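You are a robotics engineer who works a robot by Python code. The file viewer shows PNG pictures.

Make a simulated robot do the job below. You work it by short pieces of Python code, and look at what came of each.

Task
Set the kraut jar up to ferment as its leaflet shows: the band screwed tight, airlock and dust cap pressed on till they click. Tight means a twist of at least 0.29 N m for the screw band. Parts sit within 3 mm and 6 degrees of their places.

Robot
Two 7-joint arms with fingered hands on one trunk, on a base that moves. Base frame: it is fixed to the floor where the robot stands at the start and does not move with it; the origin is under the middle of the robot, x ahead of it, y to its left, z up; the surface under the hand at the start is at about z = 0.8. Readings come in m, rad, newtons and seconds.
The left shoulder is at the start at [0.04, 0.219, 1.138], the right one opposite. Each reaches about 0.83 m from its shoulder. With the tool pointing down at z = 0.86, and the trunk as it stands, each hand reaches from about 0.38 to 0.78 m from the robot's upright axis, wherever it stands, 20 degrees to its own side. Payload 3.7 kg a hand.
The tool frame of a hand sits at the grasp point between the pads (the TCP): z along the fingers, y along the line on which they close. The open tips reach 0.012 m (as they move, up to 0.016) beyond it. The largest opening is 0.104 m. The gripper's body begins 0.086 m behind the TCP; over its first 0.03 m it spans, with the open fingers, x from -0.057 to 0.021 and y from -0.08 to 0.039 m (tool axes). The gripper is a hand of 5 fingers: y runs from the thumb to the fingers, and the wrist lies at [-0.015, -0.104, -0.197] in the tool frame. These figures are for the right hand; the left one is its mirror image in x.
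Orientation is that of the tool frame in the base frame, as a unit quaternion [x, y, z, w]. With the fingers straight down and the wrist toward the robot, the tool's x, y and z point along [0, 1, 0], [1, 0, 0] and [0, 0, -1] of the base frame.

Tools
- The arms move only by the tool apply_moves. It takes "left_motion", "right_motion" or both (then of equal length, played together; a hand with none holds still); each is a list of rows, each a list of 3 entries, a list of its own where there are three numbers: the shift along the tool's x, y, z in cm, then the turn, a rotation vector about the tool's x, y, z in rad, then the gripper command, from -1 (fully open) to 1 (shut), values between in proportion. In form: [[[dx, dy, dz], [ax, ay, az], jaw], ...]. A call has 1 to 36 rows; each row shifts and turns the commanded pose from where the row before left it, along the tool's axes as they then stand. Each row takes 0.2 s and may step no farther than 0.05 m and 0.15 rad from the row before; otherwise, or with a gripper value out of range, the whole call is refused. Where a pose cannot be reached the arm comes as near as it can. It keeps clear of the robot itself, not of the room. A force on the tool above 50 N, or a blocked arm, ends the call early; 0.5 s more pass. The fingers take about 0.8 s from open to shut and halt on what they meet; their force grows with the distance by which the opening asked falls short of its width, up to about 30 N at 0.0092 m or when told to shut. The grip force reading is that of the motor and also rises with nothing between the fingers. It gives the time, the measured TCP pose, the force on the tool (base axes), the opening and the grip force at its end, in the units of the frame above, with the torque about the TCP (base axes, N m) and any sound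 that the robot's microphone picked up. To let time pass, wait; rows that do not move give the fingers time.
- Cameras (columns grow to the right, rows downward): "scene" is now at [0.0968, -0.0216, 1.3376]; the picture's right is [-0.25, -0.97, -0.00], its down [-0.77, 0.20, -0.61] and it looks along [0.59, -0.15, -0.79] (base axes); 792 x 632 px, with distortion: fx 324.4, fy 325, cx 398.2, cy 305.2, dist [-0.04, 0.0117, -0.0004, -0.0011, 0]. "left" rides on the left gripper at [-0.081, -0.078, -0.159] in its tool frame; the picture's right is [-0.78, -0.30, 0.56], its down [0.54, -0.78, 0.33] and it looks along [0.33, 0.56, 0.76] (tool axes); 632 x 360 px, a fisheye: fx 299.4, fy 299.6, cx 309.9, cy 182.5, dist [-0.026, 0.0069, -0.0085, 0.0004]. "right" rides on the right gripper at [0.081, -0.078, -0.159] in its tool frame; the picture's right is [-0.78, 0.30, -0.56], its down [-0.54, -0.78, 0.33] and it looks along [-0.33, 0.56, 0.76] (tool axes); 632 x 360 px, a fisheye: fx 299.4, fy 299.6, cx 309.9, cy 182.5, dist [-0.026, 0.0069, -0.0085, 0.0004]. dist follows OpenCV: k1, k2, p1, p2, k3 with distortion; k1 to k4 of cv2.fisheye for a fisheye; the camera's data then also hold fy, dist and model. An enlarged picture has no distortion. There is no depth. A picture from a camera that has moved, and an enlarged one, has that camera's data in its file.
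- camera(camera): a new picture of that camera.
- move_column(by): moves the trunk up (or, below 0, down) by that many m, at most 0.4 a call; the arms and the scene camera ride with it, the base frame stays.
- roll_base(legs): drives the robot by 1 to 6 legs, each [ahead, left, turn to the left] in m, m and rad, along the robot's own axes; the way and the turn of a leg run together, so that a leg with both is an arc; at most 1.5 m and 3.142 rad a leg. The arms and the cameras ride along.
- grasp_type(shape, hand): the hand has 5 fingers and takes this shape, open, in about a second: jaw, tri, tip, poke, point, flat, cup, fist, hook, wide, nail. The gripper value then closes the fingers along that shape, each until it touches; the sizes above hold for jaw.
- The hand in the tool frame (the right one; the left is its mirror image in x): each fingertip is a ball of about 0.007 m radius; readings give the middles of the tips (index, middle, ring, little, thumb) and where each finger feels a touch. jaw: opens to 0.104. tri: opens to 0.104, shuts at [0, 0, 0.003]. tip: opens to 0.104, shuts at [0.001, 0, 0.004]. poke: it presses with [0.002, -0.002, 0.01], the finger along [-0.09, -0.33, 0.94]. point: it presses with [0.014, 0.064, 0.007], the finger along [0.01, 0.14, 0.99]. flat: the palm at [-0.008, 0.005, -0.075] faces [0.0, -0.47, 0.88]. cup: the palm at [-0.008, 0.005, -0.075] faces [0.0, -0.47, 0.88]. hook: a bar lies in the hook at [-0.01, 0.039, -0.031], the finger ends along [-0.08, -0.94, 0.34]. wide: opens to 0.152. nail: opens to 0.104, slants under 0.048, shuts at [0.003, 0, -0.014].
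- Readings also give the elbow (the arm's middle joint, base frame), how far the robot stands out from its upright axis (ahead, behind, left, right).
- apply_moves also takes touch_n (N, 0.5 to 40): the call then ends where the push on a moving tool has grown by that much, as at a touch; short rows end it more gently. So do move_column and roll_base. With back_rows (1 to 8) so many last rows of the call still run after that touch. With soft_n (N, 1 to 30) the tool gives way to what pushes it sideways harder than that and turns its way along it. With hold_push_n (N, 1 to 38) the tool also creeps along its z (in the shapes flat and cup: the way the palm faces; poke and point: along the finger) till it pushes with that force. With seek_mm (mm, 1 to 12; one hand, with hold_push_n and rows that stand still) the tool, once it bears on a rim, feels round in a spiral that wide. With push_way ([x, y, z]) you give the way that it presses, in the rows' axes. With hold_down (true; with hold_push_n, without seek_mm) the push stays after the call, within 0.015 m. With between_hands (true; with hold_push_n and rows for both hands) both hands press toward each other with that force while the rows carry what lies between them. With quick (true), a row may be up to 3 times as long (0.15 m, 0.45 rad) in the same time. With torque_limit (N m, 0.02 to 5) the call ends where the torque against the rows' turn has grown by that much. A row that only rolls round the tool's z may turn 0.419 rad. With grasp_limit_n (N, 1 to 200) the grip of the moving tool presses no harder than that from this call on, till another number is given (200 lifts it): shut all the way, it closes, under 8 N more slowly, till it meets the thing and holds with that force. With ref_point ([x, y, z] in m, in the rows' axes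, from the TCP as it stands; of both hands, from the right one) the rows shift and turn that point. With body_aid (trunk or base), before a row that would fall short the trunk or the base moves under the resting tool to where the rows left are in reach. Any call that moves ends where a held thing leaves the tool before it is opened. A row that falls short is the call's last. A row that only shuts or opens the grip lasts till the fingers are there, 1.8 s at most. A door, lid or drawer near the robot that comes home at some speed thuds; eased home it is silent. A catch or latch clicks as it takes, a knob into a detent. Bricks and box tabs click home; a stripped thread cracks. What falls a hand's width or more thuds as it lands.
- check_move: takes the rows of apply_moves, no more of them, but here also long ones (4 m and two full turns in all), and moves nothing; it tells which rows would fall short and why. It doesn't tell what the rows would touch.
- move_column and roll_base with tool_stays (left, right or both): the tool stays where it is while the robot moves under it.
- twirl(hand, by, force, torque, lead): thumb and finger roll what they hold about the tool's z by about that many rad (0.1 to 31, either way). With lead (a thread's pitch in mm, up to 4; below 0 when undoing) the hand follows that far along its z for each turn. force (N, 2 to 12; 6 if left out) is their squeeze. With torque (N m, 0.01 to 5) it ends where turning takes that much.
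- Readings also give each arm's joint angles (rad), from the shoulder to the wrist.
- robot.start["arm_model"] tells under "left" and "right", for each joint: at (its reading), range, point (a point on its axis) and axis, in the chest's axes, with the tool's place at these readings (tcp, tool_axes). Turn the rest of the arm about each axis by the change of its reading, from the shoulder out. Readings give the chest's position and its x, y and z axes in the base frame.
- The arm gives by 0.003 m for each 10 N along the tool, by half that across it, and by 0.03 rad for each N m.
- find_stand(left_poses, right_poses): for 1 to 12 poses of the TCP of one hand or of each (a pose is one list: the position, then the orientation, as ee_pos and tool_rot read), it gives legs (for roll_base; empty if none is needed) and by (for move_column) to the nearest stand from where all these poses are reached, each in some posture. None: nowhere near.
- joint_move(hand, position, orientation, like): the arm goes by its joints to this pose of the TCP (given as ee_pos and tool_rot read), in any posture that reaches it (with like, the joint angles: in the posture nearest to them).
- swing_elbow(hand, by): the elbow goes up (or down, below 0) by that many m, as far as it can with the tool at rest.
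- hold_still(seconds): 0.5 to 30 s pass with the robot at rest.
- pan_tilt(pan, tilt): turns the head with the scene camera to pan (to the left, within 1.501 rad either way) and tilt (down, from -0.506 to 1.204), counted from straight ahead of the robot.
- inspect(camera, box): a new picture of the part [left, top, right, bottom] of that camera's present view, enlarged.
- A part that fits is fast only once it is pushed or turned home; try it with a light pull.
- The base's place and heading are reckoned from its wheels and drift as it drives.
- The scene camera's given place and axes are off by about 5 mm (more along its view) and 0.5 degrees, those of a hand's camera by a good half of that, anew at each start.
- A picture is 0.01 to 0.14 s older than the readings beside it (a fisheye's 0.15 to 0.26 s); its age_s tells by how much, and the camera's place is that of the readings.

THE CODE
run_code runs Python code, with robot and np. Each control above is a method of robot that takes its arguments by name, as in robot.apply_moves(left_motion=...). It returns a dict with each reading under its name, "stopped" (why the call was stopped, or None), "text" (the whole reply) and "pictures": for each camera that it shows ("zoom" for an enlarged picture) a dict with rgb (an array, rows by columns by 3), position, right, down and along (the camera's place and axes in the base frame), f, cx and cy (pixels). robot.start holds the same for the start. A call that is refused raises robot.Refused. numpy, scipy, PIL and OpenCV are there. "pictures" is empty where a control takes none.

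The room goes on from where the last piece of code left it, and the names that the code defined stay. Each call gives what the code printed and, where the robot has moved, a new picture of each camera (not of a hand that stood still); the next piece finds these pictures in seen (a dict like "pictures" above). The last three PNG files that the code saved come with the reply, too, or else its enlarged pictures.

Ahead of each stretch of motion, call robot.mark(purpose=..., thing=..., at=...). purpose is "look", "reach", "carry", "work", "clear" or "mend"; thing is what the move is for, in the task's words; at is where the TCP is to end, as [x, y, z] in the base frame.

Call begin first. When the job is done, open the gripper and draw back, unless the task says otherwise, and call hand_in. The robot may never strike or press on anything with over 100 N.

Request:
begin()

```text
The code runs in /workdir/runs/start0.
time: 0.0
left_ee_pos: [0.4254, -0.037, 1.1807]
left_tool_rot: [0.706, 0.708, -0.001, 0.0]
left_force: [0.2, -0.1, 0.2]
left_moment: [-0.01, 0.0, 0.01]
left_gripper_width: 0.1037
left_grip_force: 0.0
left_shape: jaw
left_fingertips: [[-0.0063, 0.058, 0.0028], [0.0106, 0.0586, 0.0043], [0.0274, 0.0599, 0.0004], [0.0427, 0.0568, -0.0197], [-0.0005, -0.0587, 0.0019]]
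left_joint angles: [1.986, 0.168, -1.218, 1.67, 1.365, -1.897, 1.428]
left_elbow: [0.3251, 0.2525, 1.2716]
right_ee_pos: [0.3521, -0.3445, 1.1993]
right_tool_rot: [0.708, 0.706, 0.001, 0.0]
right_force: [-0.4, 0.4, 0.0]
right_moment: [0.01, 0.02, 0.0]
right_gripper_width: 0.1036
right_grip_force: 0.0
right_shape: jaw
right_fingertips: [[0.0059, 0.0573, 0.0028], [-0.0113, 0.059, 0.0036], [-0.0289, 0.0592, 0.0], [-0.0428, 0.0564, -0.0191], [0.0005, -0.0589, 0.0022]]
right_joint angles: [0.126, 1.915, 0.627, 2.018, -1.269, 1.513, -2.513]
right_elbow: [0.0419, -0.5147, 1.2602]
trunk travel left (down, up): [-0.375, 0.096]
robot x, y, heading: [0.0023, -0.0014, 0.001]
stands out: [0.501, 0.36, 0.314, 0.591]
chest position: [0.0009, -0.0027, 1.1383]
chest axes: [[1.0, 0.0, -0.0011], [0.0, 1.0, 0.0018], [0.0011, -0.0018, 1.0]]
head pan, tilt: [-0.248, 0.913]
at 0 s; pictures: scene, right, left
```

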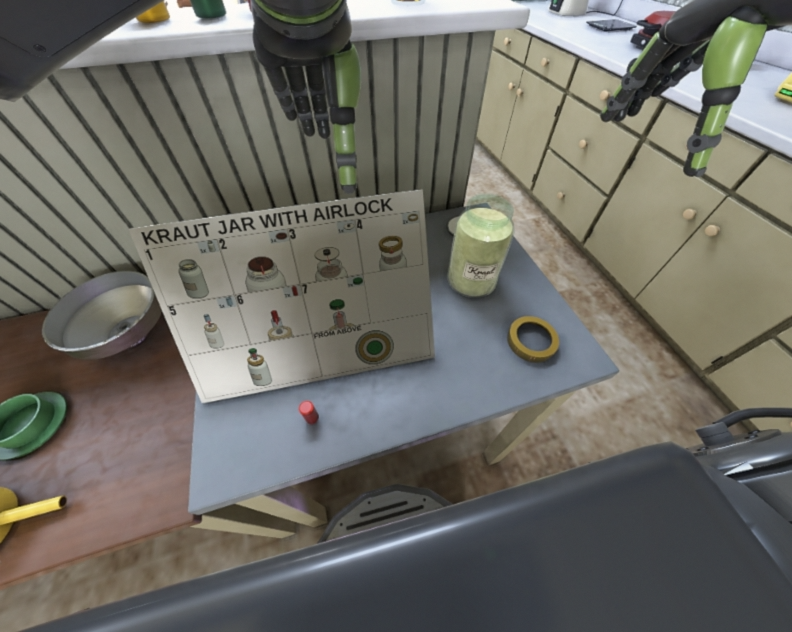

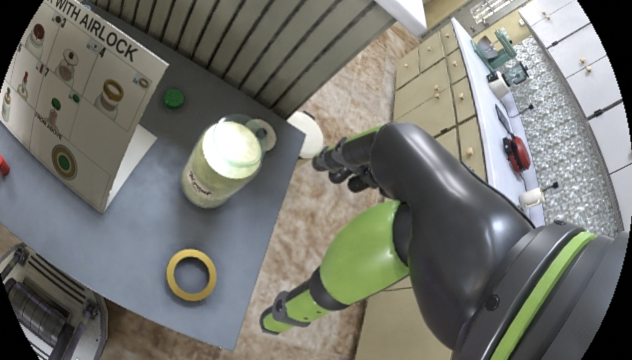

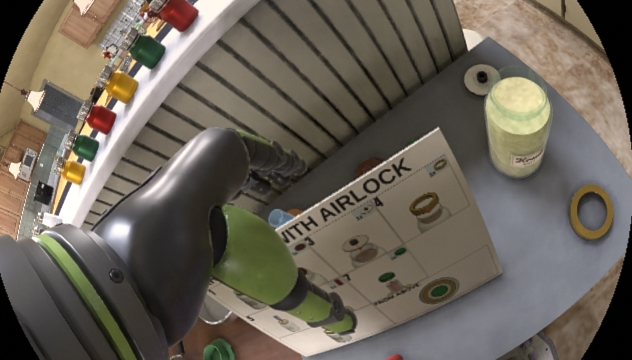

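```python
from PIL import Image
print(robot.start.keys())
print(robot.start['arm_model'])
for k,v in robot.start['pictures'].items():
    print(k,{a:b for a,b in v.items() if a!='rgb'})
r=robot.inspect(camera='scene',box=[125,180,445,410])
print(r['text'])
r=robot.inspect(camera='scene',box=[135,205,295,360])
r=robot.inspect(camera='scene',box=[280,195,440,350])
```

```text
dict_keys(['stopped', 'text', 'time', 'left_ee_pos', 'left_tool_rot', 'left_force', 'left_moment', 'left_gripper_width', 'left_grip_force', 'left_shape', 'left_fingertips', 'left_joint angles', 'left_elbow', 'right_ee_pos', 'right_tool_rot', 'right_force', 'right_moment', 'right_gripper_width', 'right_grip_force', 'right_shape', 'right_fingertips', 'right_joint angles', 'right_elbow', 'trunk travel left (down, up)', 'robot x, y, heading', 'stands out', 'chest position', 'chest axes', 'head pan, tilt', 'pictures', 'arm_model'])
{'left': {'at': [1.98584, 0.16825, -1.21876, 1.66958, 1.3645, -1.89665, 1.42855], 'range': [[-1.15192, 2.96706], [-0.40143, 2.56563], [-2.56563, 2.56563], [0.03491, 2.51327], [-2.86234, 2.86234], [-2.00713, 2.00713], [-3.00197, 3.00197]], 'point': [[0.0388, 0.1527, 0.0003], [0.0388, 0.2212, 0.0002], [0.1246, 0.2373, 0.0381], [0.3249, 0.2561, 0.1342], [0.3349, 0.1699, 0.1746], [0.3181, -0.0167, 0.2422], [0.3512, -0.0168, 0.1983]], 'axis': [[0.0, -1.0, 0.0018], [-0.4043, 0.0017, 0.9146], [-0.9017, -0.1682, -0.3983], [0.4323, -0.3414, -0.8346], [0.0845, 0.9368, -0.3395], [-0.7901, -0.1445, -0.5957], [-0.6022, 0.0019, 0.7983]], 'slides': [False, False, False, False, False, False, False], 'tcp': [0.4226, -0.0322, 0.0451], 'tool_axes': [[-0.001, 1.0, -0.0032], [1.0, 0.001, 0.0005], [0.0005, -0.0032, -1.0]]}, 'right': {'at': [0.12619, 1.9155, 0.6271, 2.01812, -1.26903, 1.51407, -2.51362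], 'range': [[-1.15192, 2.96706], [-0.40143, 2.56563], [-2.56563, 2.56563], [0.03491, 2.51327], [-2.86234, 2.86234], [-2.00713, 2.00713], [-3.00197, 3.00197]], 'point': [[0.0388, -0.1485, 0.0009], [0.0388, -0.217, 0.001], [0.0347, -0.3065, 0.0331], [0.0398, -0.5114, 0.1209], [0.1091, -0.4717, 0.1739], [0.2444, -0.3549, 0.2616], [0.2775, -0.355, 0.2177]], 'axis': [[0.0, -1.0, 0.0018], [-0.9919, -0.0002, -0.1268], [-0.0429, -0.9406, 0.3369], [-0.6788, 0.2748, 0.681], [0.6795, 0.5867, 0.4405], [-0.4675, 0.809, -0.3562], [0.603, -0.0027, -0.7977]], 'slides': [False, False, False, False, False, False, False], 'tcp': [0.3491, -0.3405, 0.0645], 'tool_axes': [[0.0013, 1.0, -0.0024], [1.0, -0.0013, 0.0015], [0.0015, -0.0024, -1.0]]}}
scene {'position': array([ 0.0968, -0.0216,  1.3376]), 'right': array([-0.2457, -0.9693, -0.0015]), 'down': array([-0.7672,  0.1954, -0.6109]), 'along': array([ 0.5924, -0.1489, -0.7917]), 'f': 324.4, 'cx': 398.2, 'cy': 305.2, 'fy': 325.0, 'dist': array([-0.04  ,  0.0117, -0.0004, -0.0011,  0.    ]), 'model': 'radial', 'age_s': 0.02}
right {'position': array([ 0.2734, -0.2639,  1.3582]), 'right': array([ 0.2954, -0.7776,  0.5551]), 'down': array([-0.7777, -0.5332, -0.3332]), 'along': array([ 0.555 , -0.3332, -0.7621]), 'f': 299.4, 'cx': 309.9, 'cy': 182.5, 'fy': 299.6, 'dist': array([-0.026 ,  0.0069, -0.0085,  0.0004]), 'model': 'fisheye', 'age_s': 0.182}
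left {'position': array([ 0.348 , -0.1176,  1.3399]), 'right': array([-0.2979, -0.7766, -0.5551]), 'down': array([-0.7772,  0.5349, -0.3314]), 'along': array([ 0.5543,  0.3328, -0.7629]), 'f': 299.4, 'cx': 309.9, 'cy': 182.5, 'fy': 299.6, 'dist': array([-0.026 ,  0.0069, -0.0085,  0.0004]), 'model': 'fisheye', 'age_s': 0.193}
2.42 times; it has an f, cx and cy of its own
at 0 s; pictures: 002_zoom.png, 003_zoom.png, 004_zoom.png
```

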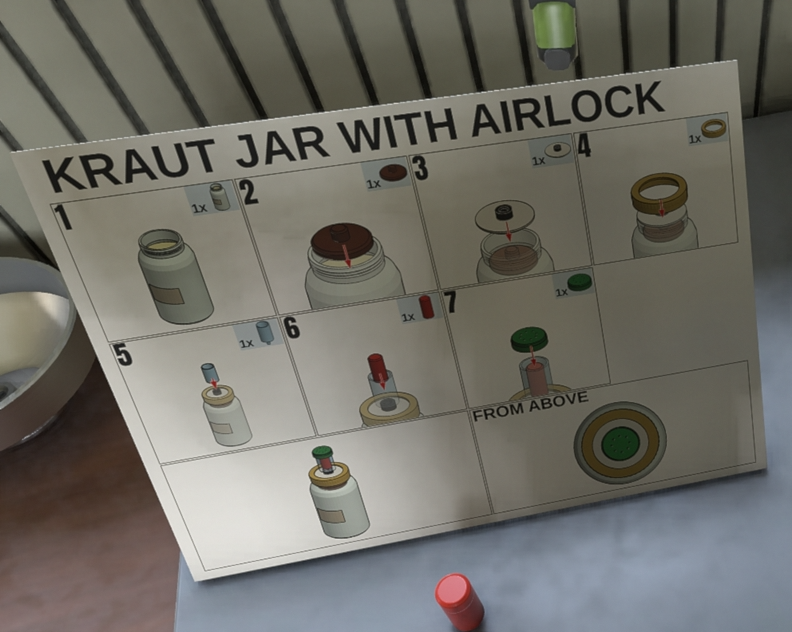

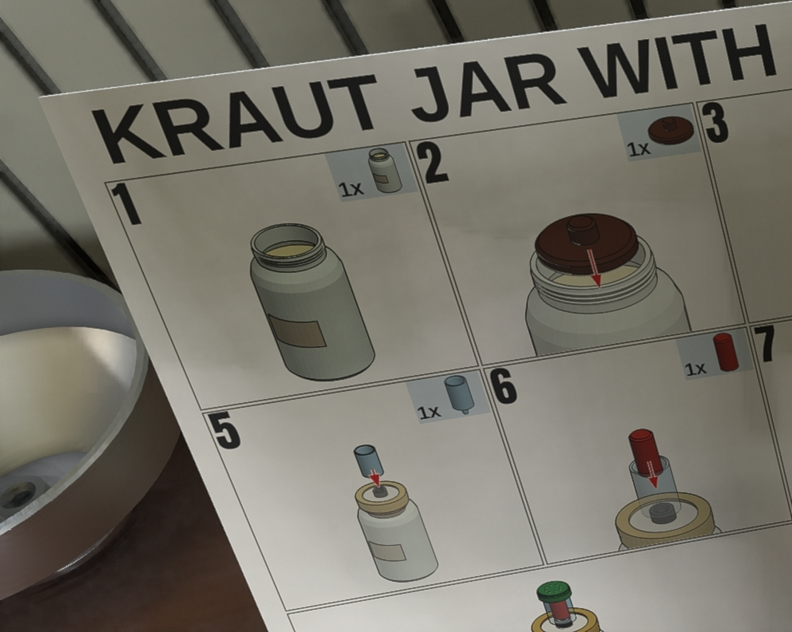

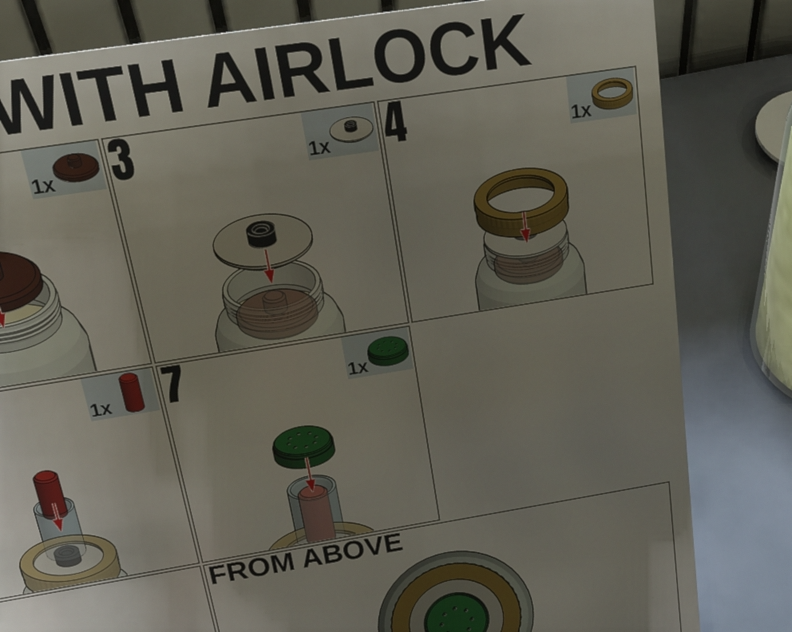

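```python
r=robot.inspect(camera='left',box=[250,130,420,250])
r=robot.inspect(camera='left',box=[440,40,620,250])
r=robot.inspect(camera='right',box=[130,60,320,230])
```

```text
at 0 s; pictures: 005_zoom.png, 006_zoom.png, 007_zoom.png
```

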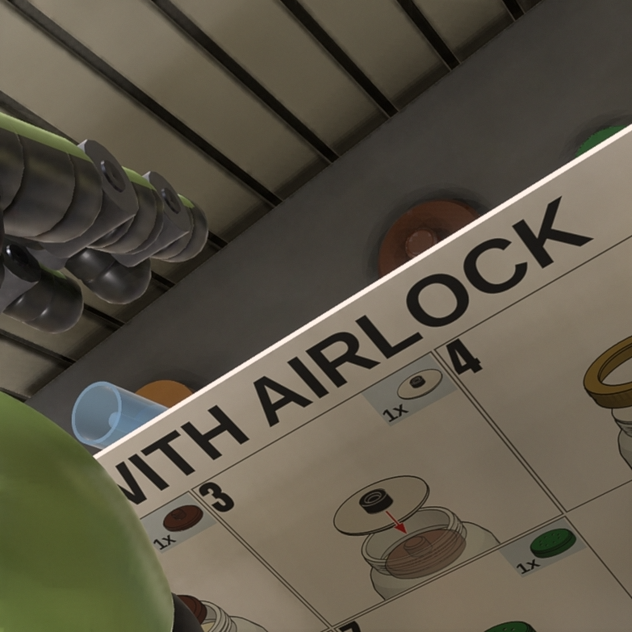

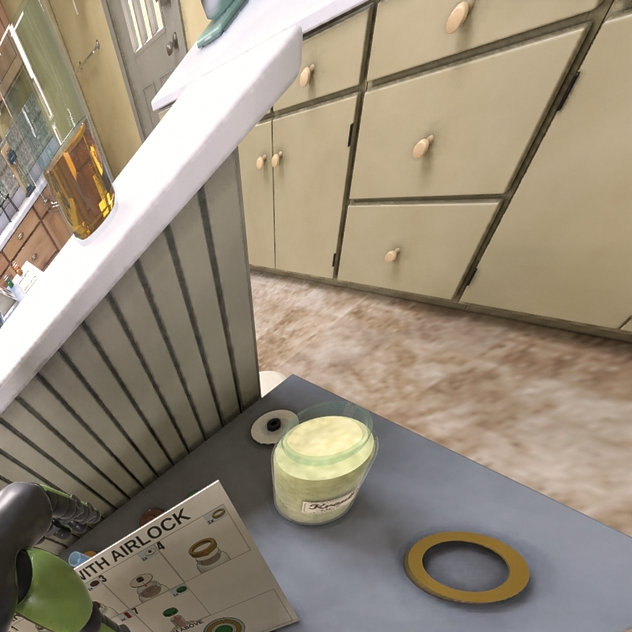

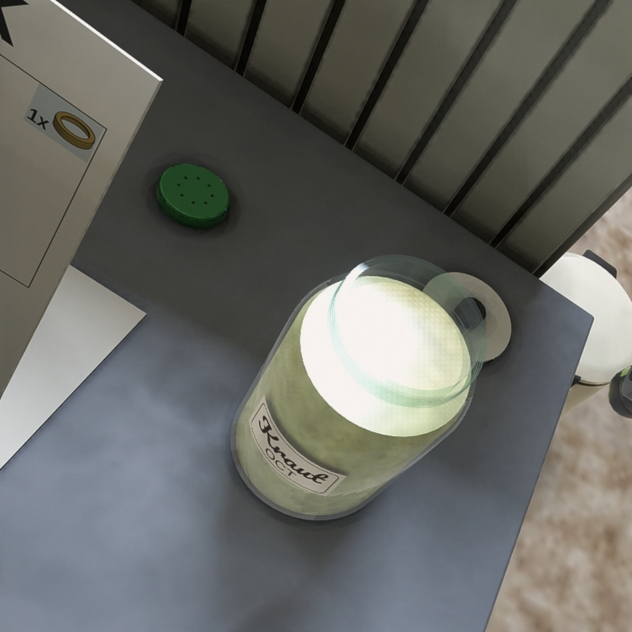

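```python
r=robot.inspect(camera='scene',box=[420,180,570,310]); zj=r['pictures']['zoom']
r=robot.inspect(camera='scene',box=[470,285,600,390]); zb=r['pictures']['zoom']
r=robot.inspect(camera='scene',box=[225,335,355,440]); zf=r['pictures']['zoom']
for z in (zj,zb,zf): print({a:b for a,b in z.items() if a!='rgb'}, z['rgb'].shape)
```

```text
{'position': array([ 0.0968, -0.0216,  1.3376]), 'right': array([-0.2457, -0.9693, -0.0015]), 'down': array([-0.7672,  0.1954, -0.6109]), 'along': array([ 0.5924, -0.1489, -0.7917]), 'f': 1555.7, 'cx': -75.5, 'cy': 608.7, 'age_s': 0.02} (632, 792, 3)
{'position': array([ 0.0968, -0.0216,  1.3376]), 'right': array([-0.2457, -0.9693, -0.0015]), 'down': array([-0.7672,  0.1954, -0.6109]), 'along': array([ 0.5924, -0.1489, -0.7917]), 'f': 1922.4, 'cx': -426.8, 'cy': 121.0, 'age_s': 0.02} (632, 792, 3)
{'position': array([ 0.0968, -0.0216,  1.3376]), 'right': array([-0.2457, -0.9693, -0.0015]), 'down': array([-0.7672,  0.1954, -0.6109]), 'along': array([ 0.5924, -0.1489, -0.7917]), 'f': 1917.2, 'cx': 1042.9, 'cy': -175.9, 'age_s': 0.02} (632, 792, 3)
at 0 s; pictures: 008_zoom.png, 009_zoom.png, 010_zoom.png
```

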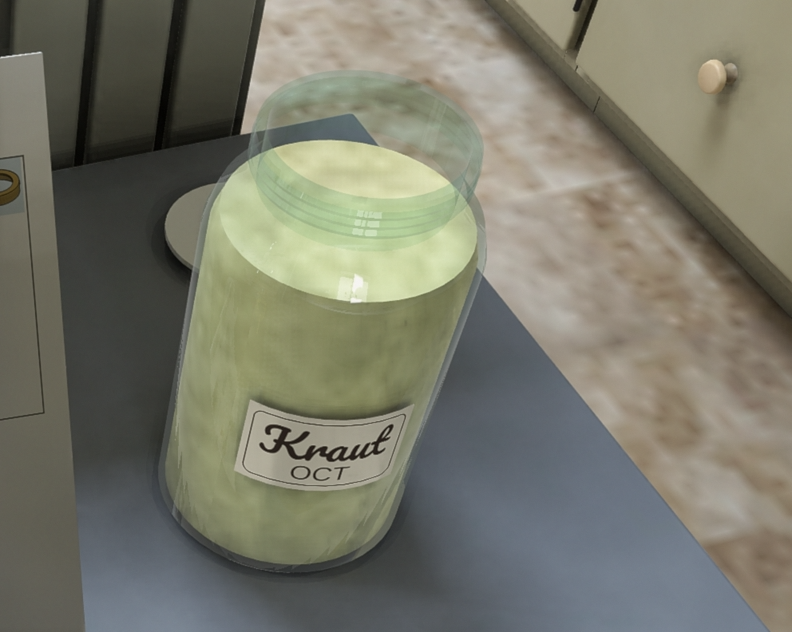

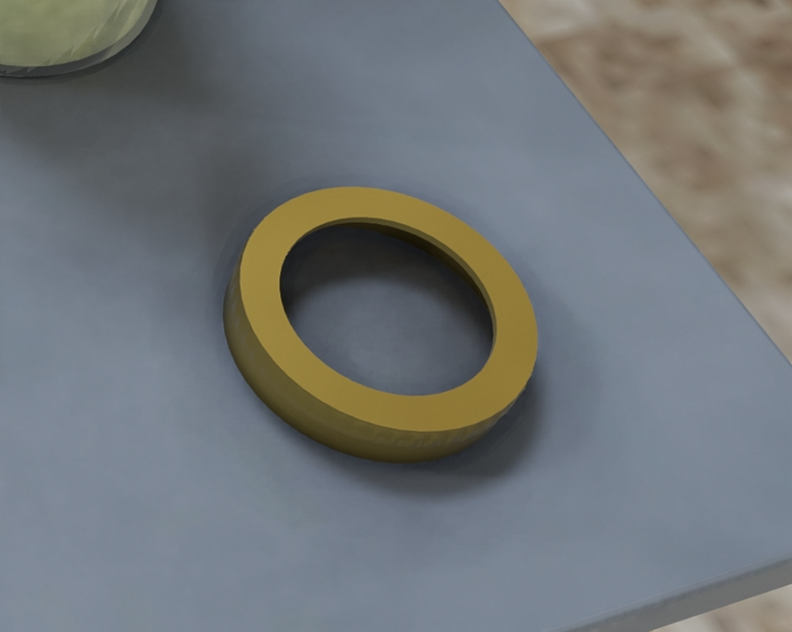

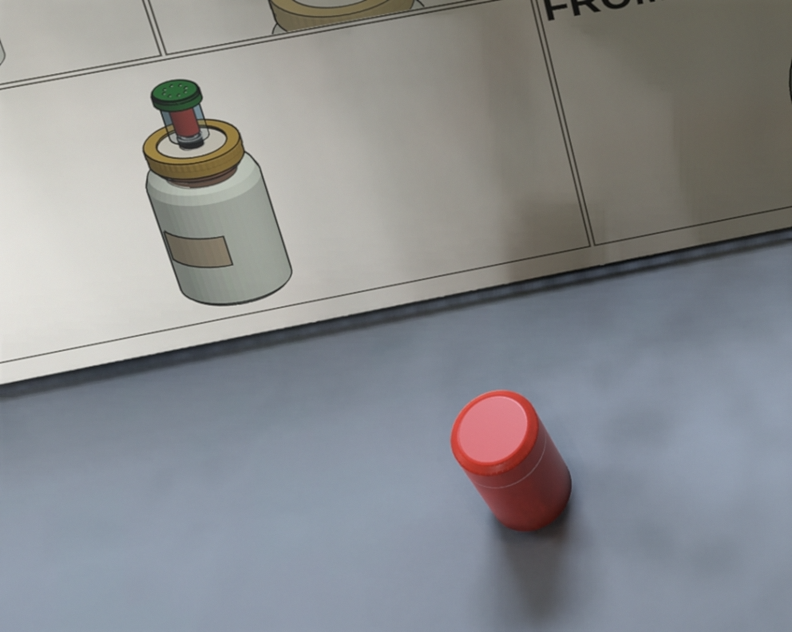

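```python
import cv2
from scipy.spatial.transform import Rotation as Rot
from scipy.optimize import least_squares
from PIL import ImageDraw
np.set_printoptions(precision=4,suppress=True,linewidth=150)
def Rc(p): 
    M=np.array([p['right'],p['down'],p['along']]).T
    u,s,vt=np.linalg.svd(M); return u@vt
def Kof(p): return np.array([[p['f'],0,p['cx']],[0,p.get('fy',p['f']),p['cy']],[0,0,1.]])
def ray(p,uv):
    pt=np.array(uv,float).reshape(1,1,2)
    m=p.get('model')
    if m=='fisheye': n=cv2.fisheye.undistortPoints(pt,Kof(p),np.array(p['dist'],float))[0,0]
    elif m=='radial': n=cv2.undistortPoints(pt,Kof(p),np.array(p['dist'],float))[0,0]
    else: n=np.array([(uv[0]-p['cx'])/p['f'],(uv[1]-p['cy'])/p['f']])
    d=Rc(p)@np.array([n[0],n[1],1.]); return np.array(p['position'],float),d/np.linalg.norm(d)
def proj(p,X):
    X=np.atleast_2d(np.array(X,float)); c=(X-p['position'])@Rc(p)
    m=p.get('model')
    if m=='fisheye':
        r=np.hypot(c[:,0],c[:,1]); th=np.arctan2(r,c[:,2]); k=p['dist']
        td=th*(1+k[0]*th**2+k[1]*th**4+k[2]*th**6+k[3]*th**8)
        return np.c_[p['f']*td*c[:,0]/r+p['cx'],p['fy']*td*c[:,1]/r+p['cy']]
    if m=='radial':
        return cv2.projectPoints(c,np.zeros(3),np.zeros(3),Kof(p),np.array(p['dist'],float))[0][:,0]
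    return np.c_[p['f']*c[:,0]/c[:,2]+p['cx'],p['f']*c[:,1]/c[:,2]+p['cy']]
def onz(p,uv,z):
    o,d=ray(p,uv); return o+d*(z-o[2])/d[2]
def tri(*obs):
    A=np.zeros((3,3));b=np.zeros(3);rs=[]
    for p,uv in obs:
        o,d=ray(p,uv);M=np.eye(3)-np.outer(d,d);A+=M;b+=M@o;rs.append((o,M))
    X=np.linalg.solve(A,b); return X,[round(float(np.linalg.norm(M@(X-o))),4) for o,M in rs]
S0,R0,L0=[robot.start['pictures'][k] for k in('scene','right','left')]
print('table near right corner',tri((S0,(619,371)),(R0,(235,349))))
print('table far right',tri((zj,(353,114)),(R0,(305,134)),(L0,(488,37))))
print('leaflet top right',tri((S0,(423,189)),(R0,(168,64)),(L0,(438,128))))
print('leaflet bot right',tri((S0,(434,358)),(R0,(103,212)),(L0,(502,275))))
print('band',tri((S0,(534,336)),(R0,(191,274)),(L0,(592,211))))
print('lid',tri((R0,(261,133)),(L0,(482,77))))
print('float',tri((S0,(307,407)),(R0,(0,161)),(L0,(394,358))))
for nm,uv in dict(tl=(192,513),tr=(619,371),lbl=(203,402),lbr=(434,358)).items(): print(nm,onz(S0,uv,0.8))
```

```text
table near right corner (array([ 0.2565, -0.4928,  0.7828]), [0.0011, 0.0011])
table far right (array([ 0.7925, -0.4467,  0.8023]), [0.0069, 0.0053, 0.0022])
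leaflet top right (array([ 0.509 , -0.1581,  1.0657]), [0.007, 0.0041, 0.0031])
leaflet bot right (array([ 0.3594, -0.1518,  0.8112]), [0.0034, 0.005, 0.0039])
band (array([ 0.3503, -0.3478,  0.8218]), [0.0019, 0.0022, 0.0003])
lid (array([ 0.6963, -0.3392,  0.8255]), [0.0017, 0.0017])
float (array([0.3083, 0.0723, 0.8472]), [0.0021, 0.0049, 0.0052])
tl [0.2092 0.2537 0.8   ]
tr [ 0.2507 -0.479   0.8   ]
lbl [0.378  0.2549 0.8   ]
lbr [ 0.3624 -0.1569  0.8   ]
at 0 s; pictures: none, as the robot has not moved
```

```python
def Z(cam,box):
    return robot.inspect(camera=cam,box=[int(round(b)) for b in box])['pictures']['zoom']
zl1=Z('left',[255,185,325,255])
zl2=Z('left',[340,120,420,200])
zr1=Z('right',[0,0,200,200])
for z in (zl1,zl2,zr1): print({a:b for a,b in z.items() if a!='rgb'}, z['rgb'].shape)
```

```text
{'position': array([ 0.348 , -0.1176,  1.3399]), 'right': array([-0.2979, -0.7766, -0.5551]), 'down': array([-0.7772,  0.5349, -0.3314]), 'along': array([ 0.5543,  0.3328, -0.7629]), 'f': 2357.7, 'cx': 478.9, 'cy': 10.5, 'age_s': 0.193} (632, 632, 3)
{'position': array([ 0.348 , -0.1176,  1.3399]), 'right': array([-0.2979, -0.7766, -0.5551]), 'down': array([-0.7772,  0.5349, -0.3314]), 'along': array([ 0.5543,  0.3328, -0.7629]), 'f': 2161.5, 'cx': -218.3, 'cy': 490.2, 'age_s': 0.193} (632, 632, 3)
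{'position': array([ 0.2734, -0.2639,  1.3582]), 'right': array([ 0.2954, -0.7776,  0.5551]), 'down': array([-0.7777, -0.5332, -0.3332]), 'along': array([ 0.555 , -0.3332, -0.7621]), 'f': 281.1, 'cx': 602.7, 'cy': 602.7, 'age_s': 0.182} (632, 632, 3)
at 0 s; pictures: 011_zoom.png, 012_zoom.png, 013_zoom.png
```

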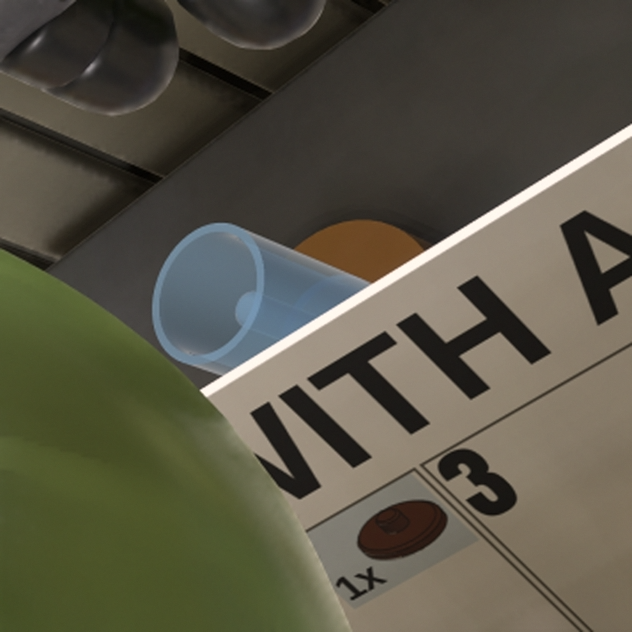

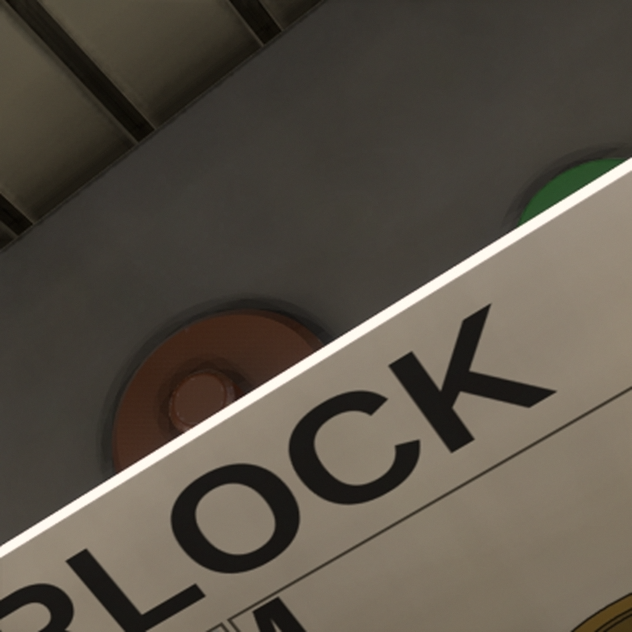

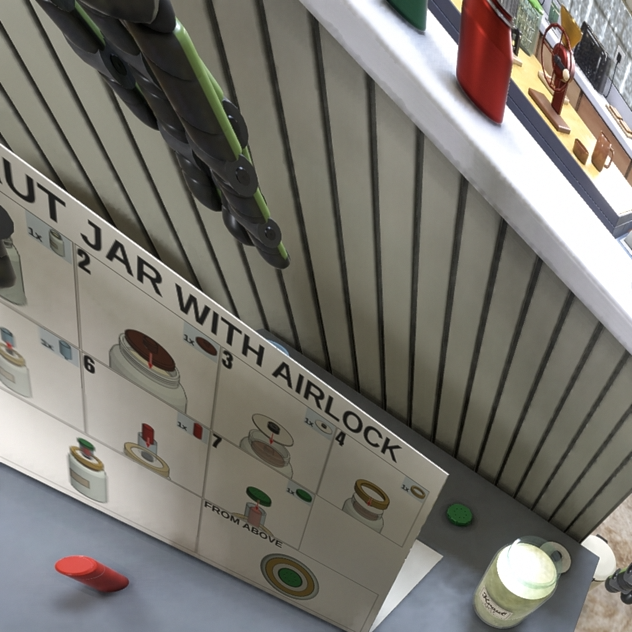

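```python
print('weight knob',onz(zl2,(200,399),0.83), onz(zl2,(222,420),0.81))
print('airlock top',tri((zl1,(208,293)),(zr1,(277,349))), onz(zl1,(208,293),0.87))
print('holder',onz(zl1,(362,285),0.815))
print('cap',onz(R0,(174,97),0.81),onz(zl2,(590,225),0.81), tri((R0,(174,97)),(zl2,(590,225))))
print('wall foot',onz(zl2,(140,143),0.8),onz(zl1,(163,178),0.8),onz(zr1,(580,545),0.8),onz(zr1,(400,425),0.8))
print('foot plate corner',onz(zr1,(443,555),0.8),onz(R0,(158,138),0.8))
# counter corner
print('counter corner', tri((S0,(529,14)),(R0,(423,29))))
for z in (1.2,1.25,1.3): print(z,onz(S0,(400,35),z),onz(S0,(150,62),z),onz(L0,(200,60),z),onz(zr1,(500,165),z))
print('leaflet top left',onz(S0,(130,228),1.066),onz(L0,(210,283),1.066))
print('jar top', tri((zj,(367,135)),(R0,(236,140)),(L0,(521,95))))
for z in(0.8,): print('jar base',onz(zj,(283,488),z))
```

```text
weight knob [ 0.6632 -0.0224  0.83  ] [ 0.6658 -0.0213  0.81  ]
airlock top (array([0.6439, 0.1672, 0.9051]), [0.0043, 0.0043]) [0.6631 0.1915 0.87  ]
holder [0.6726 0.1764 0.815 ]
cap [ 0.6554 -0.1285  0.81  ] [ 0.6548 -0.1309  0.81  ] (array([ 0.6497, -0.1306,  0.8184]), [0.0002, 0.0002])
wall foot [ 0.7721 -0.0381  0.8   ] [0.7567 0.2424 0.8   ] [ 0.7955 -0.3856  0.8   ] [0.7623 0.0672 0.8   ]
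foot plate corner [ 0.5573 -0.1551  0.8   ] [ 0.556  -0.1575  0.8   ]
counter corner (array([ 0.7393, -0.4109,  1.223 ]), [0.0084, 0.0084])
1.2 [ 0.7243 -0.1838  1.2   ] [0.6886 0.1774 1.2   ] [0.7277 0.0319 1.2   ] [0.8612 0.013  1.2   ]
1.25 [ 0.4963 -0.1249  1.25  ] [0.4735 0.1051 1.25  ] [ 0.592  -0.0215  1.25  ] [ 0.6755 -0.0745  1.25  ]
1.3 [ 0.2683 -0.0659  1.3   ] [0.2585 0.0328 1.3   ] [ 0.4563 -0.075   1.3   ] [ 0.4897 -0.162   1.3   ]
leaflet top left [0.5137 0.2415 1.066 ] [0.5    0.2078 1.066 ]
jar top (array([ 0.5193, -0.2887,  1.0008]), [0.0029, 0.0021, 0.0016])
jar base [ 0.5266 -0.3013  0.8   ]
at 0 s; pictures: none, as the robot has not moved
```

```python
zs1=Z('scene',[170,380,600,580])
zr2=Z('right',[20,220,160,360])
zs2=Z('scene',[330,0,560,130])
```

```text
at 0 s; pictures: 014_zoom.png, 015_zoom.png, 016_zoom.png
```

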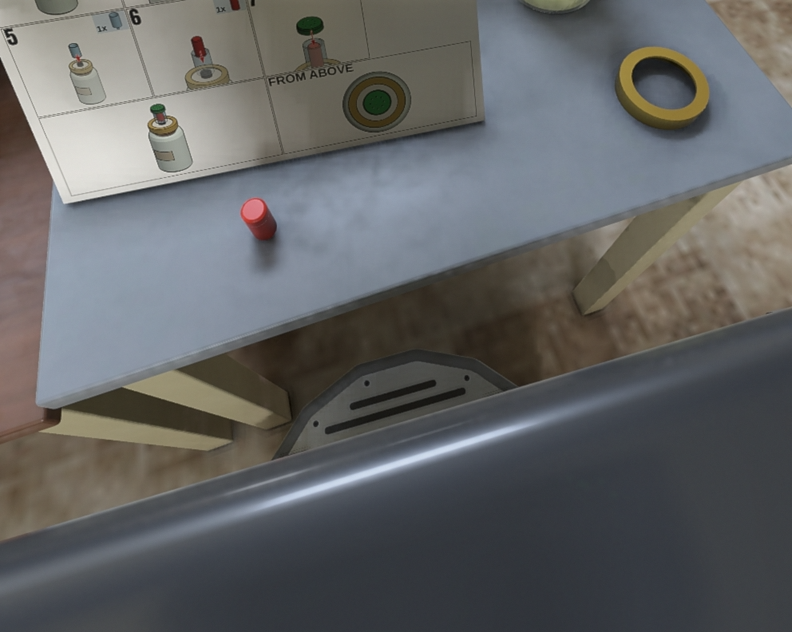

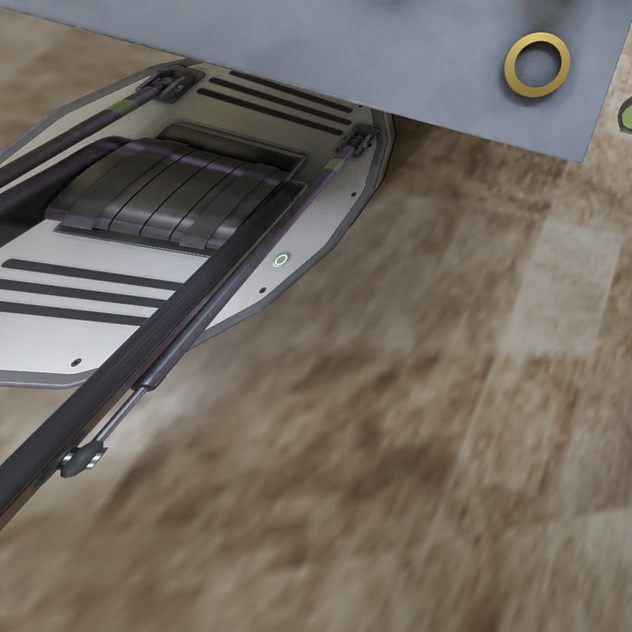

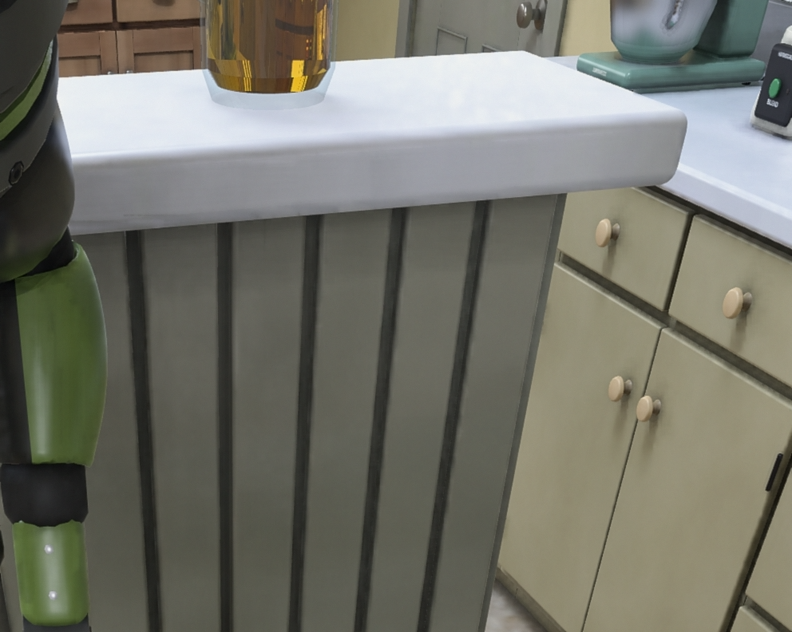

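```python
print('right leg',onz(zs1,(573,293),0),onz(zs1,(584,316),0),onz(zs1,(603,309),0))
print('left leg',onz(zs1,(288,393),0),onz(zs1,(291,422),0),onz(zs1,(268,430),0))
print('brown leg',onz(zs1,(232,441),0),onz(zs1,(210,450),0))
for z in (0.15,0.2,0.25,0.3):
    print(z,[onz(zs1,uv,z)[:2] for uv in [(415,350),(470,357),(358,365),(305,405),(273,458),(518,386)]],[onz(zr2,uv,z)[:2] for uv in [(395,120),(385,175),(325,262),(265,305),(80,385)]])
zl3=Z('left',[150,0,330,140]); zr3=Z('right',[350,0,450,80])
```

```text
right leg [ 0.3138 -0.4166  0.    ] [ 0.2661 -0.4209  0.    ] [ 0.2687 -0.4656  0.    ]
left leg [0.2813 0.1992 0.    ] [0.2327 0.1989 0.    ] [0.2308 0.2427 0.    ]
brown leg [0.2303 0.31   0.    ] [0.2265 0.3505 0.    ]
0.15 [array([ 0.2704, -0.0561]), array([ 0.2353, -0.1494]), array([0.2725, 0.0484]), array([0.2358, 0.148 ]), array([0.1756, 0.2085]), array([ 0.1719, -0.2177])] [array([ 0.1784, -0.1947]), array([ 0.0667, -0.2531]), array([-0.1015, -0.2537]), array([-0.1767, -0.2055]), array([-0.293 , -0.0447])]
0.2 [array([ 0.2631, -0.0546]), array([ 0.2294, -0.144 ]), array([0.2651, 0.0454]), array([0.23  , 0.1408]), array([0.1722, 0.1988]), array([ 0.1688, -0.2094])] [array([ 0.1823, -0.1976]), array([ 0.0752, -0.2535]), array([-0.086 , -0.2541]), array([-0.1581, -0.2079]), array([-0.2695, -0.0538])]
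0.25 [array([ 0.2558, -0.0532]), array([ 0.2236, -0.1386]), array([0.2577, 0.0425]), array([0.2241, 0.1337]), array([0.1689, 0.1891]), array([ 0.1656, -0.2011])] [array([ 0.1862, -0.2004]), array([ 0.0838, -0.254 ]), array([-0.0705, -0.2546]), array([-0.1395, -0.2103]), array([-0.2461, -0.0629])]
0.3 [array([ 0.2485, -0.0517]), array([ 0.2178, -0.1332]), array([0.2503, 0.0396]), array([0.2183, 0.1266]), array([0.1656, 0.1795]), array([ 0.1625, -0.1929])] [array([ 0.1902, -0.2033]), array([ 0.0924, -0.2544]), array([-0.055, -0.255]), array([-0.1209, -0.2127]), array([-0.2227, -0.072 ])]
at 0 s; pictures: 017_zoom.png, 018_zoom.png
```

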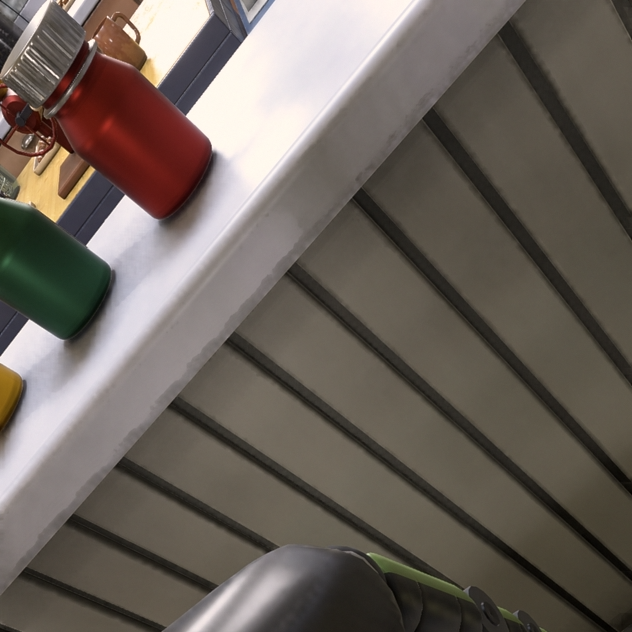

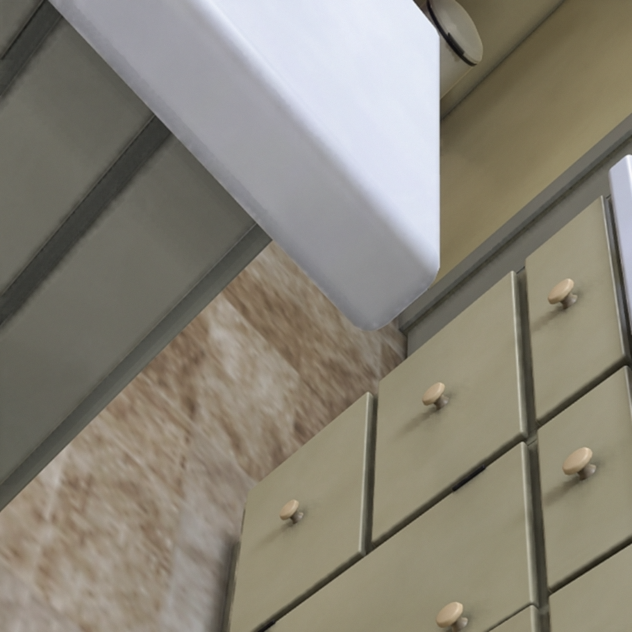

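```python
print('counter corner bottom',tri((zs2,(668,186)),(zr3,(366,329))))
print('counter corner top',tri((zs2,(684,113)),(zr3,(436,272))))
for z in(1.18,1.19,1.2): print(z,onz(zl3,(290,266),z),onz(zl3,(68,517),z),onz(zs2,(400,207),z),onz(zr3,(160,118),z))
def toolR(yaw,tilt=0.,roll=0.):
    # z down, y pointing along heading yaw ; tilt: fingers lean toward +y(tool) by tilt
    R0_=np.array([[0,1,0],[1,0,0],[0,0,-1.]]).T
    return Rot.from_euler('z',yaw).as_matrix()@R0_@Rot.from_euler('x',-tilt).as_matrix()@Rot.from_euler('y',roll).as_matrix()
def q(R): return Rot.from_matrix(R).as_quat().tolist()
for yaw in (0,0.5,1.0,1.57):
    print(yaw,robot.find_stand(right_poses=[[0.664,-0.022,0.83]+q(toolR(yaw))])['text'])
```

```text
counter corner bottom (array([ 0.756 , -0.4192,  1.1993]), [0.008, 0.008])
counter corner top (array([ 0.7553, -0.4191,  1.2255]), [0.0058, 0.0058])
1.18 [0.7905 0.0118 1.18  ] [0.7799 0.2116 1.18  ] [ 0.8049 -0.2941  1.18  ] [ 0.8306 -0.335   1.18  ]
1.19 [0.7629 0.0037 1.19  ] [0.7529 0.191  1.19  ] [ 0.76   -0.2768  1.19  ] [ 0.7993 -0.3311  1.19  ]
1.2 [ 0.7352 -0.0044  1.2   ] [0.7259 0.1704 1.2   ] [ 0.7151 -0.2595  1.2   ] [ 0.7681 -0.3271  1.2   ]
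0 legs: [[0.15, -0.075, 0.0]]
by: 0.0
0.5 legs: [[0.15, -0.075, 0.0]]
by: 0.0
1.0 legs: [[0.15, -0.075, 0.0]]
by: 0.0
1.57 legs: [[0.15, -0.075, 0.0], [0.0, 0.0, 0.262]]
by: 0.0
at 0 s; pictures: scene
```

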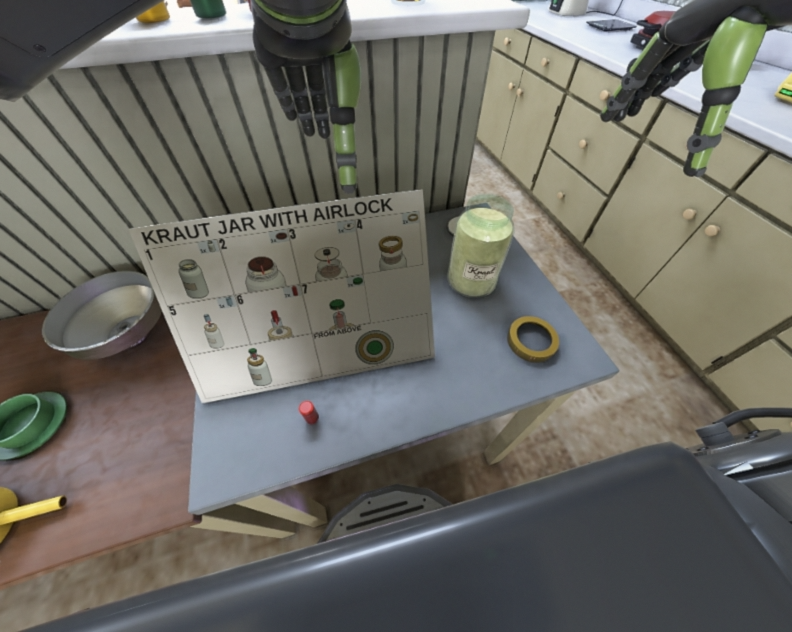

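```python
AM=robot.start['arm_model']
def rotm(ax,a):
    x,y,z=ax;c,s=np.cos(a),np.sin(a);C=1-c
    return np.array([[c+x*x*C,x*y*C-z*s,x*z*C+y*s],[y*x*C+z*s,c+y*y*C,y*z*C-x*s],[z*x*C-y*s,z*y*C+x*s,c+z*z*C]])
MOD={}
for h in('left','right'):
    m=AM[h]; ax=np.array(m['axis']);ax/=np.linalg.norm(ax,axis=1)[:,None]
    T=np.array(m['tool_axes']).T;u,s,vt=np.linalg.svd(T)
    MOD[h]=dict(at=np.array(m['at']),rng=np.array(m['range']),pt=np.array(m['point']),ax=ax,tcp=np.array(m['tcp']),R=u@vt)
def fk(h,qq,chest=np.zeros(3),CR=np.eye(3),jac=False):
    m=MOD[h];R=CR.copy();t=np.array(chest,float);P=[];A=[]
    for i in range(7):
        P.append(R@m['pt'][i]+t);A.append(R@m['ax'][i])
        Ri=rotm(m['ax'][i],qq[i]-m['at'][i]); t=t+R@(m['pt'][i]-Ri@m['pt'][i]); R=R@Ri
    p=R@m['tcp']+t;Rt=R@m['R'];P=np.array(P);A=np.array(A)
    if jac: return p,Rt,P,np.vstack([np.cross(A,p-P).T,A.T])
    return p,Rt,P
def ik(h,p,R,q0,chest,CR=np.eye(3),it=60):
    m=MOD[h];qq=np.array(q0,float)
    for k in range(it):
        pp,RR,P,J=fk(h,qq,chest,CR,True)
        e=np.r_[p-pp,0.3*Rot.from_matrix(R@RR.T).as_rotvec()]
        if np.linalg.norm(e)<2e-4: return qq,True
        J[3:]*=0.3
        dq=J.T@np.linalg.solve(J@J.T+4e-4*np.eye(6),e)
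        dq*=min(1,0.4/np.abs(dq).max())
        qq=np.clip(qq+dq,m['rng'][:,0]+0.02,m['rng'][:,1]-0.02)
    return qq,False
st=robot.start
for h in('left','right'):
    print(fk(h,st[h+'_joint angles'],st['chest position'],np.array(st['chest axes']).T)[0],st[h+'_ee_pos'])
r=robot.check_move(right_motion=[[[0,5,10],[0,0,-0.5],-1]]); print(r)
r=robot.check_move(left_motion=[[[0,-25,0],[0,0,0],-1]]); print(r['text'])
print(onz(S0,(400,510),1.2),onz(S0,(400,510),1.25),onz(S0,(665,445),1.2))
```

```text
[ 0.4232 -0.0351  1.183 ] [0.4254, -0.037, 1.1807]
[ 0.3503 -0.3432  1.2018] [0.3521, -0.3445, 1.1993]
{'stopped': None, 'text': 'right hand would fall short: row 1 (row 1: joint 7 at its end (1 is at the shoulder); short by 0.014 m and 0.07 rad; another posture of the arm reaches the last pose; with body_aid the robot looks for a place from which the rows are in reach)\nright fingertips at the last pose, as now bent (base frame): [[0.449, -0.311, 1.098], [0.458, -0.325, 1.097], [0.466, -0.34, 1.101], [0.471, -0.354, 1.12], [0.349, -0.372, 1.098]]', 'right hand would fall short': 'row 1 (row 1: joint 7 at its end (1 is at the shoulder); short by 0.014 m and 0.07 rad; another posture of the arm reaches the last pose; with body_aid the robot looks for a place from which the rows are in reach)', 'right fingertips at the last pose, as now bent (base frame)': [[0.449, -0.311, 1.098], [0.458, -0.325, 1.097], [0.466, -0.34, 1.101], [0.471, -0.354, 1.12], [0.349, -0.372, 1.098]], 'pictures': {}}
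left hand would fall short: row 1 (row 1: the arm would meet the robot's body; short by 0.081 m and 0.0 rad; the last pose is in reach with the trunk moved by -0.1 m; with body_aid the robot looks for a place from which the rows are in reach)
left fingertips at the last pose, as now bent (base frame): [[0.232, -0.042, 1.179], [0.233, -0.025, 1.178], [0.234, -0.008, 1.182], [0.231, 0.007, 1.201], [0.115, -0.036, 1.18]]
[ 0.1084 -0.0251  1.2   ] [ 0.1042 -0.0238  1.25  ] [ 0.1025 -0.136   1.2   ]
at 0 s; pictures: scene
```

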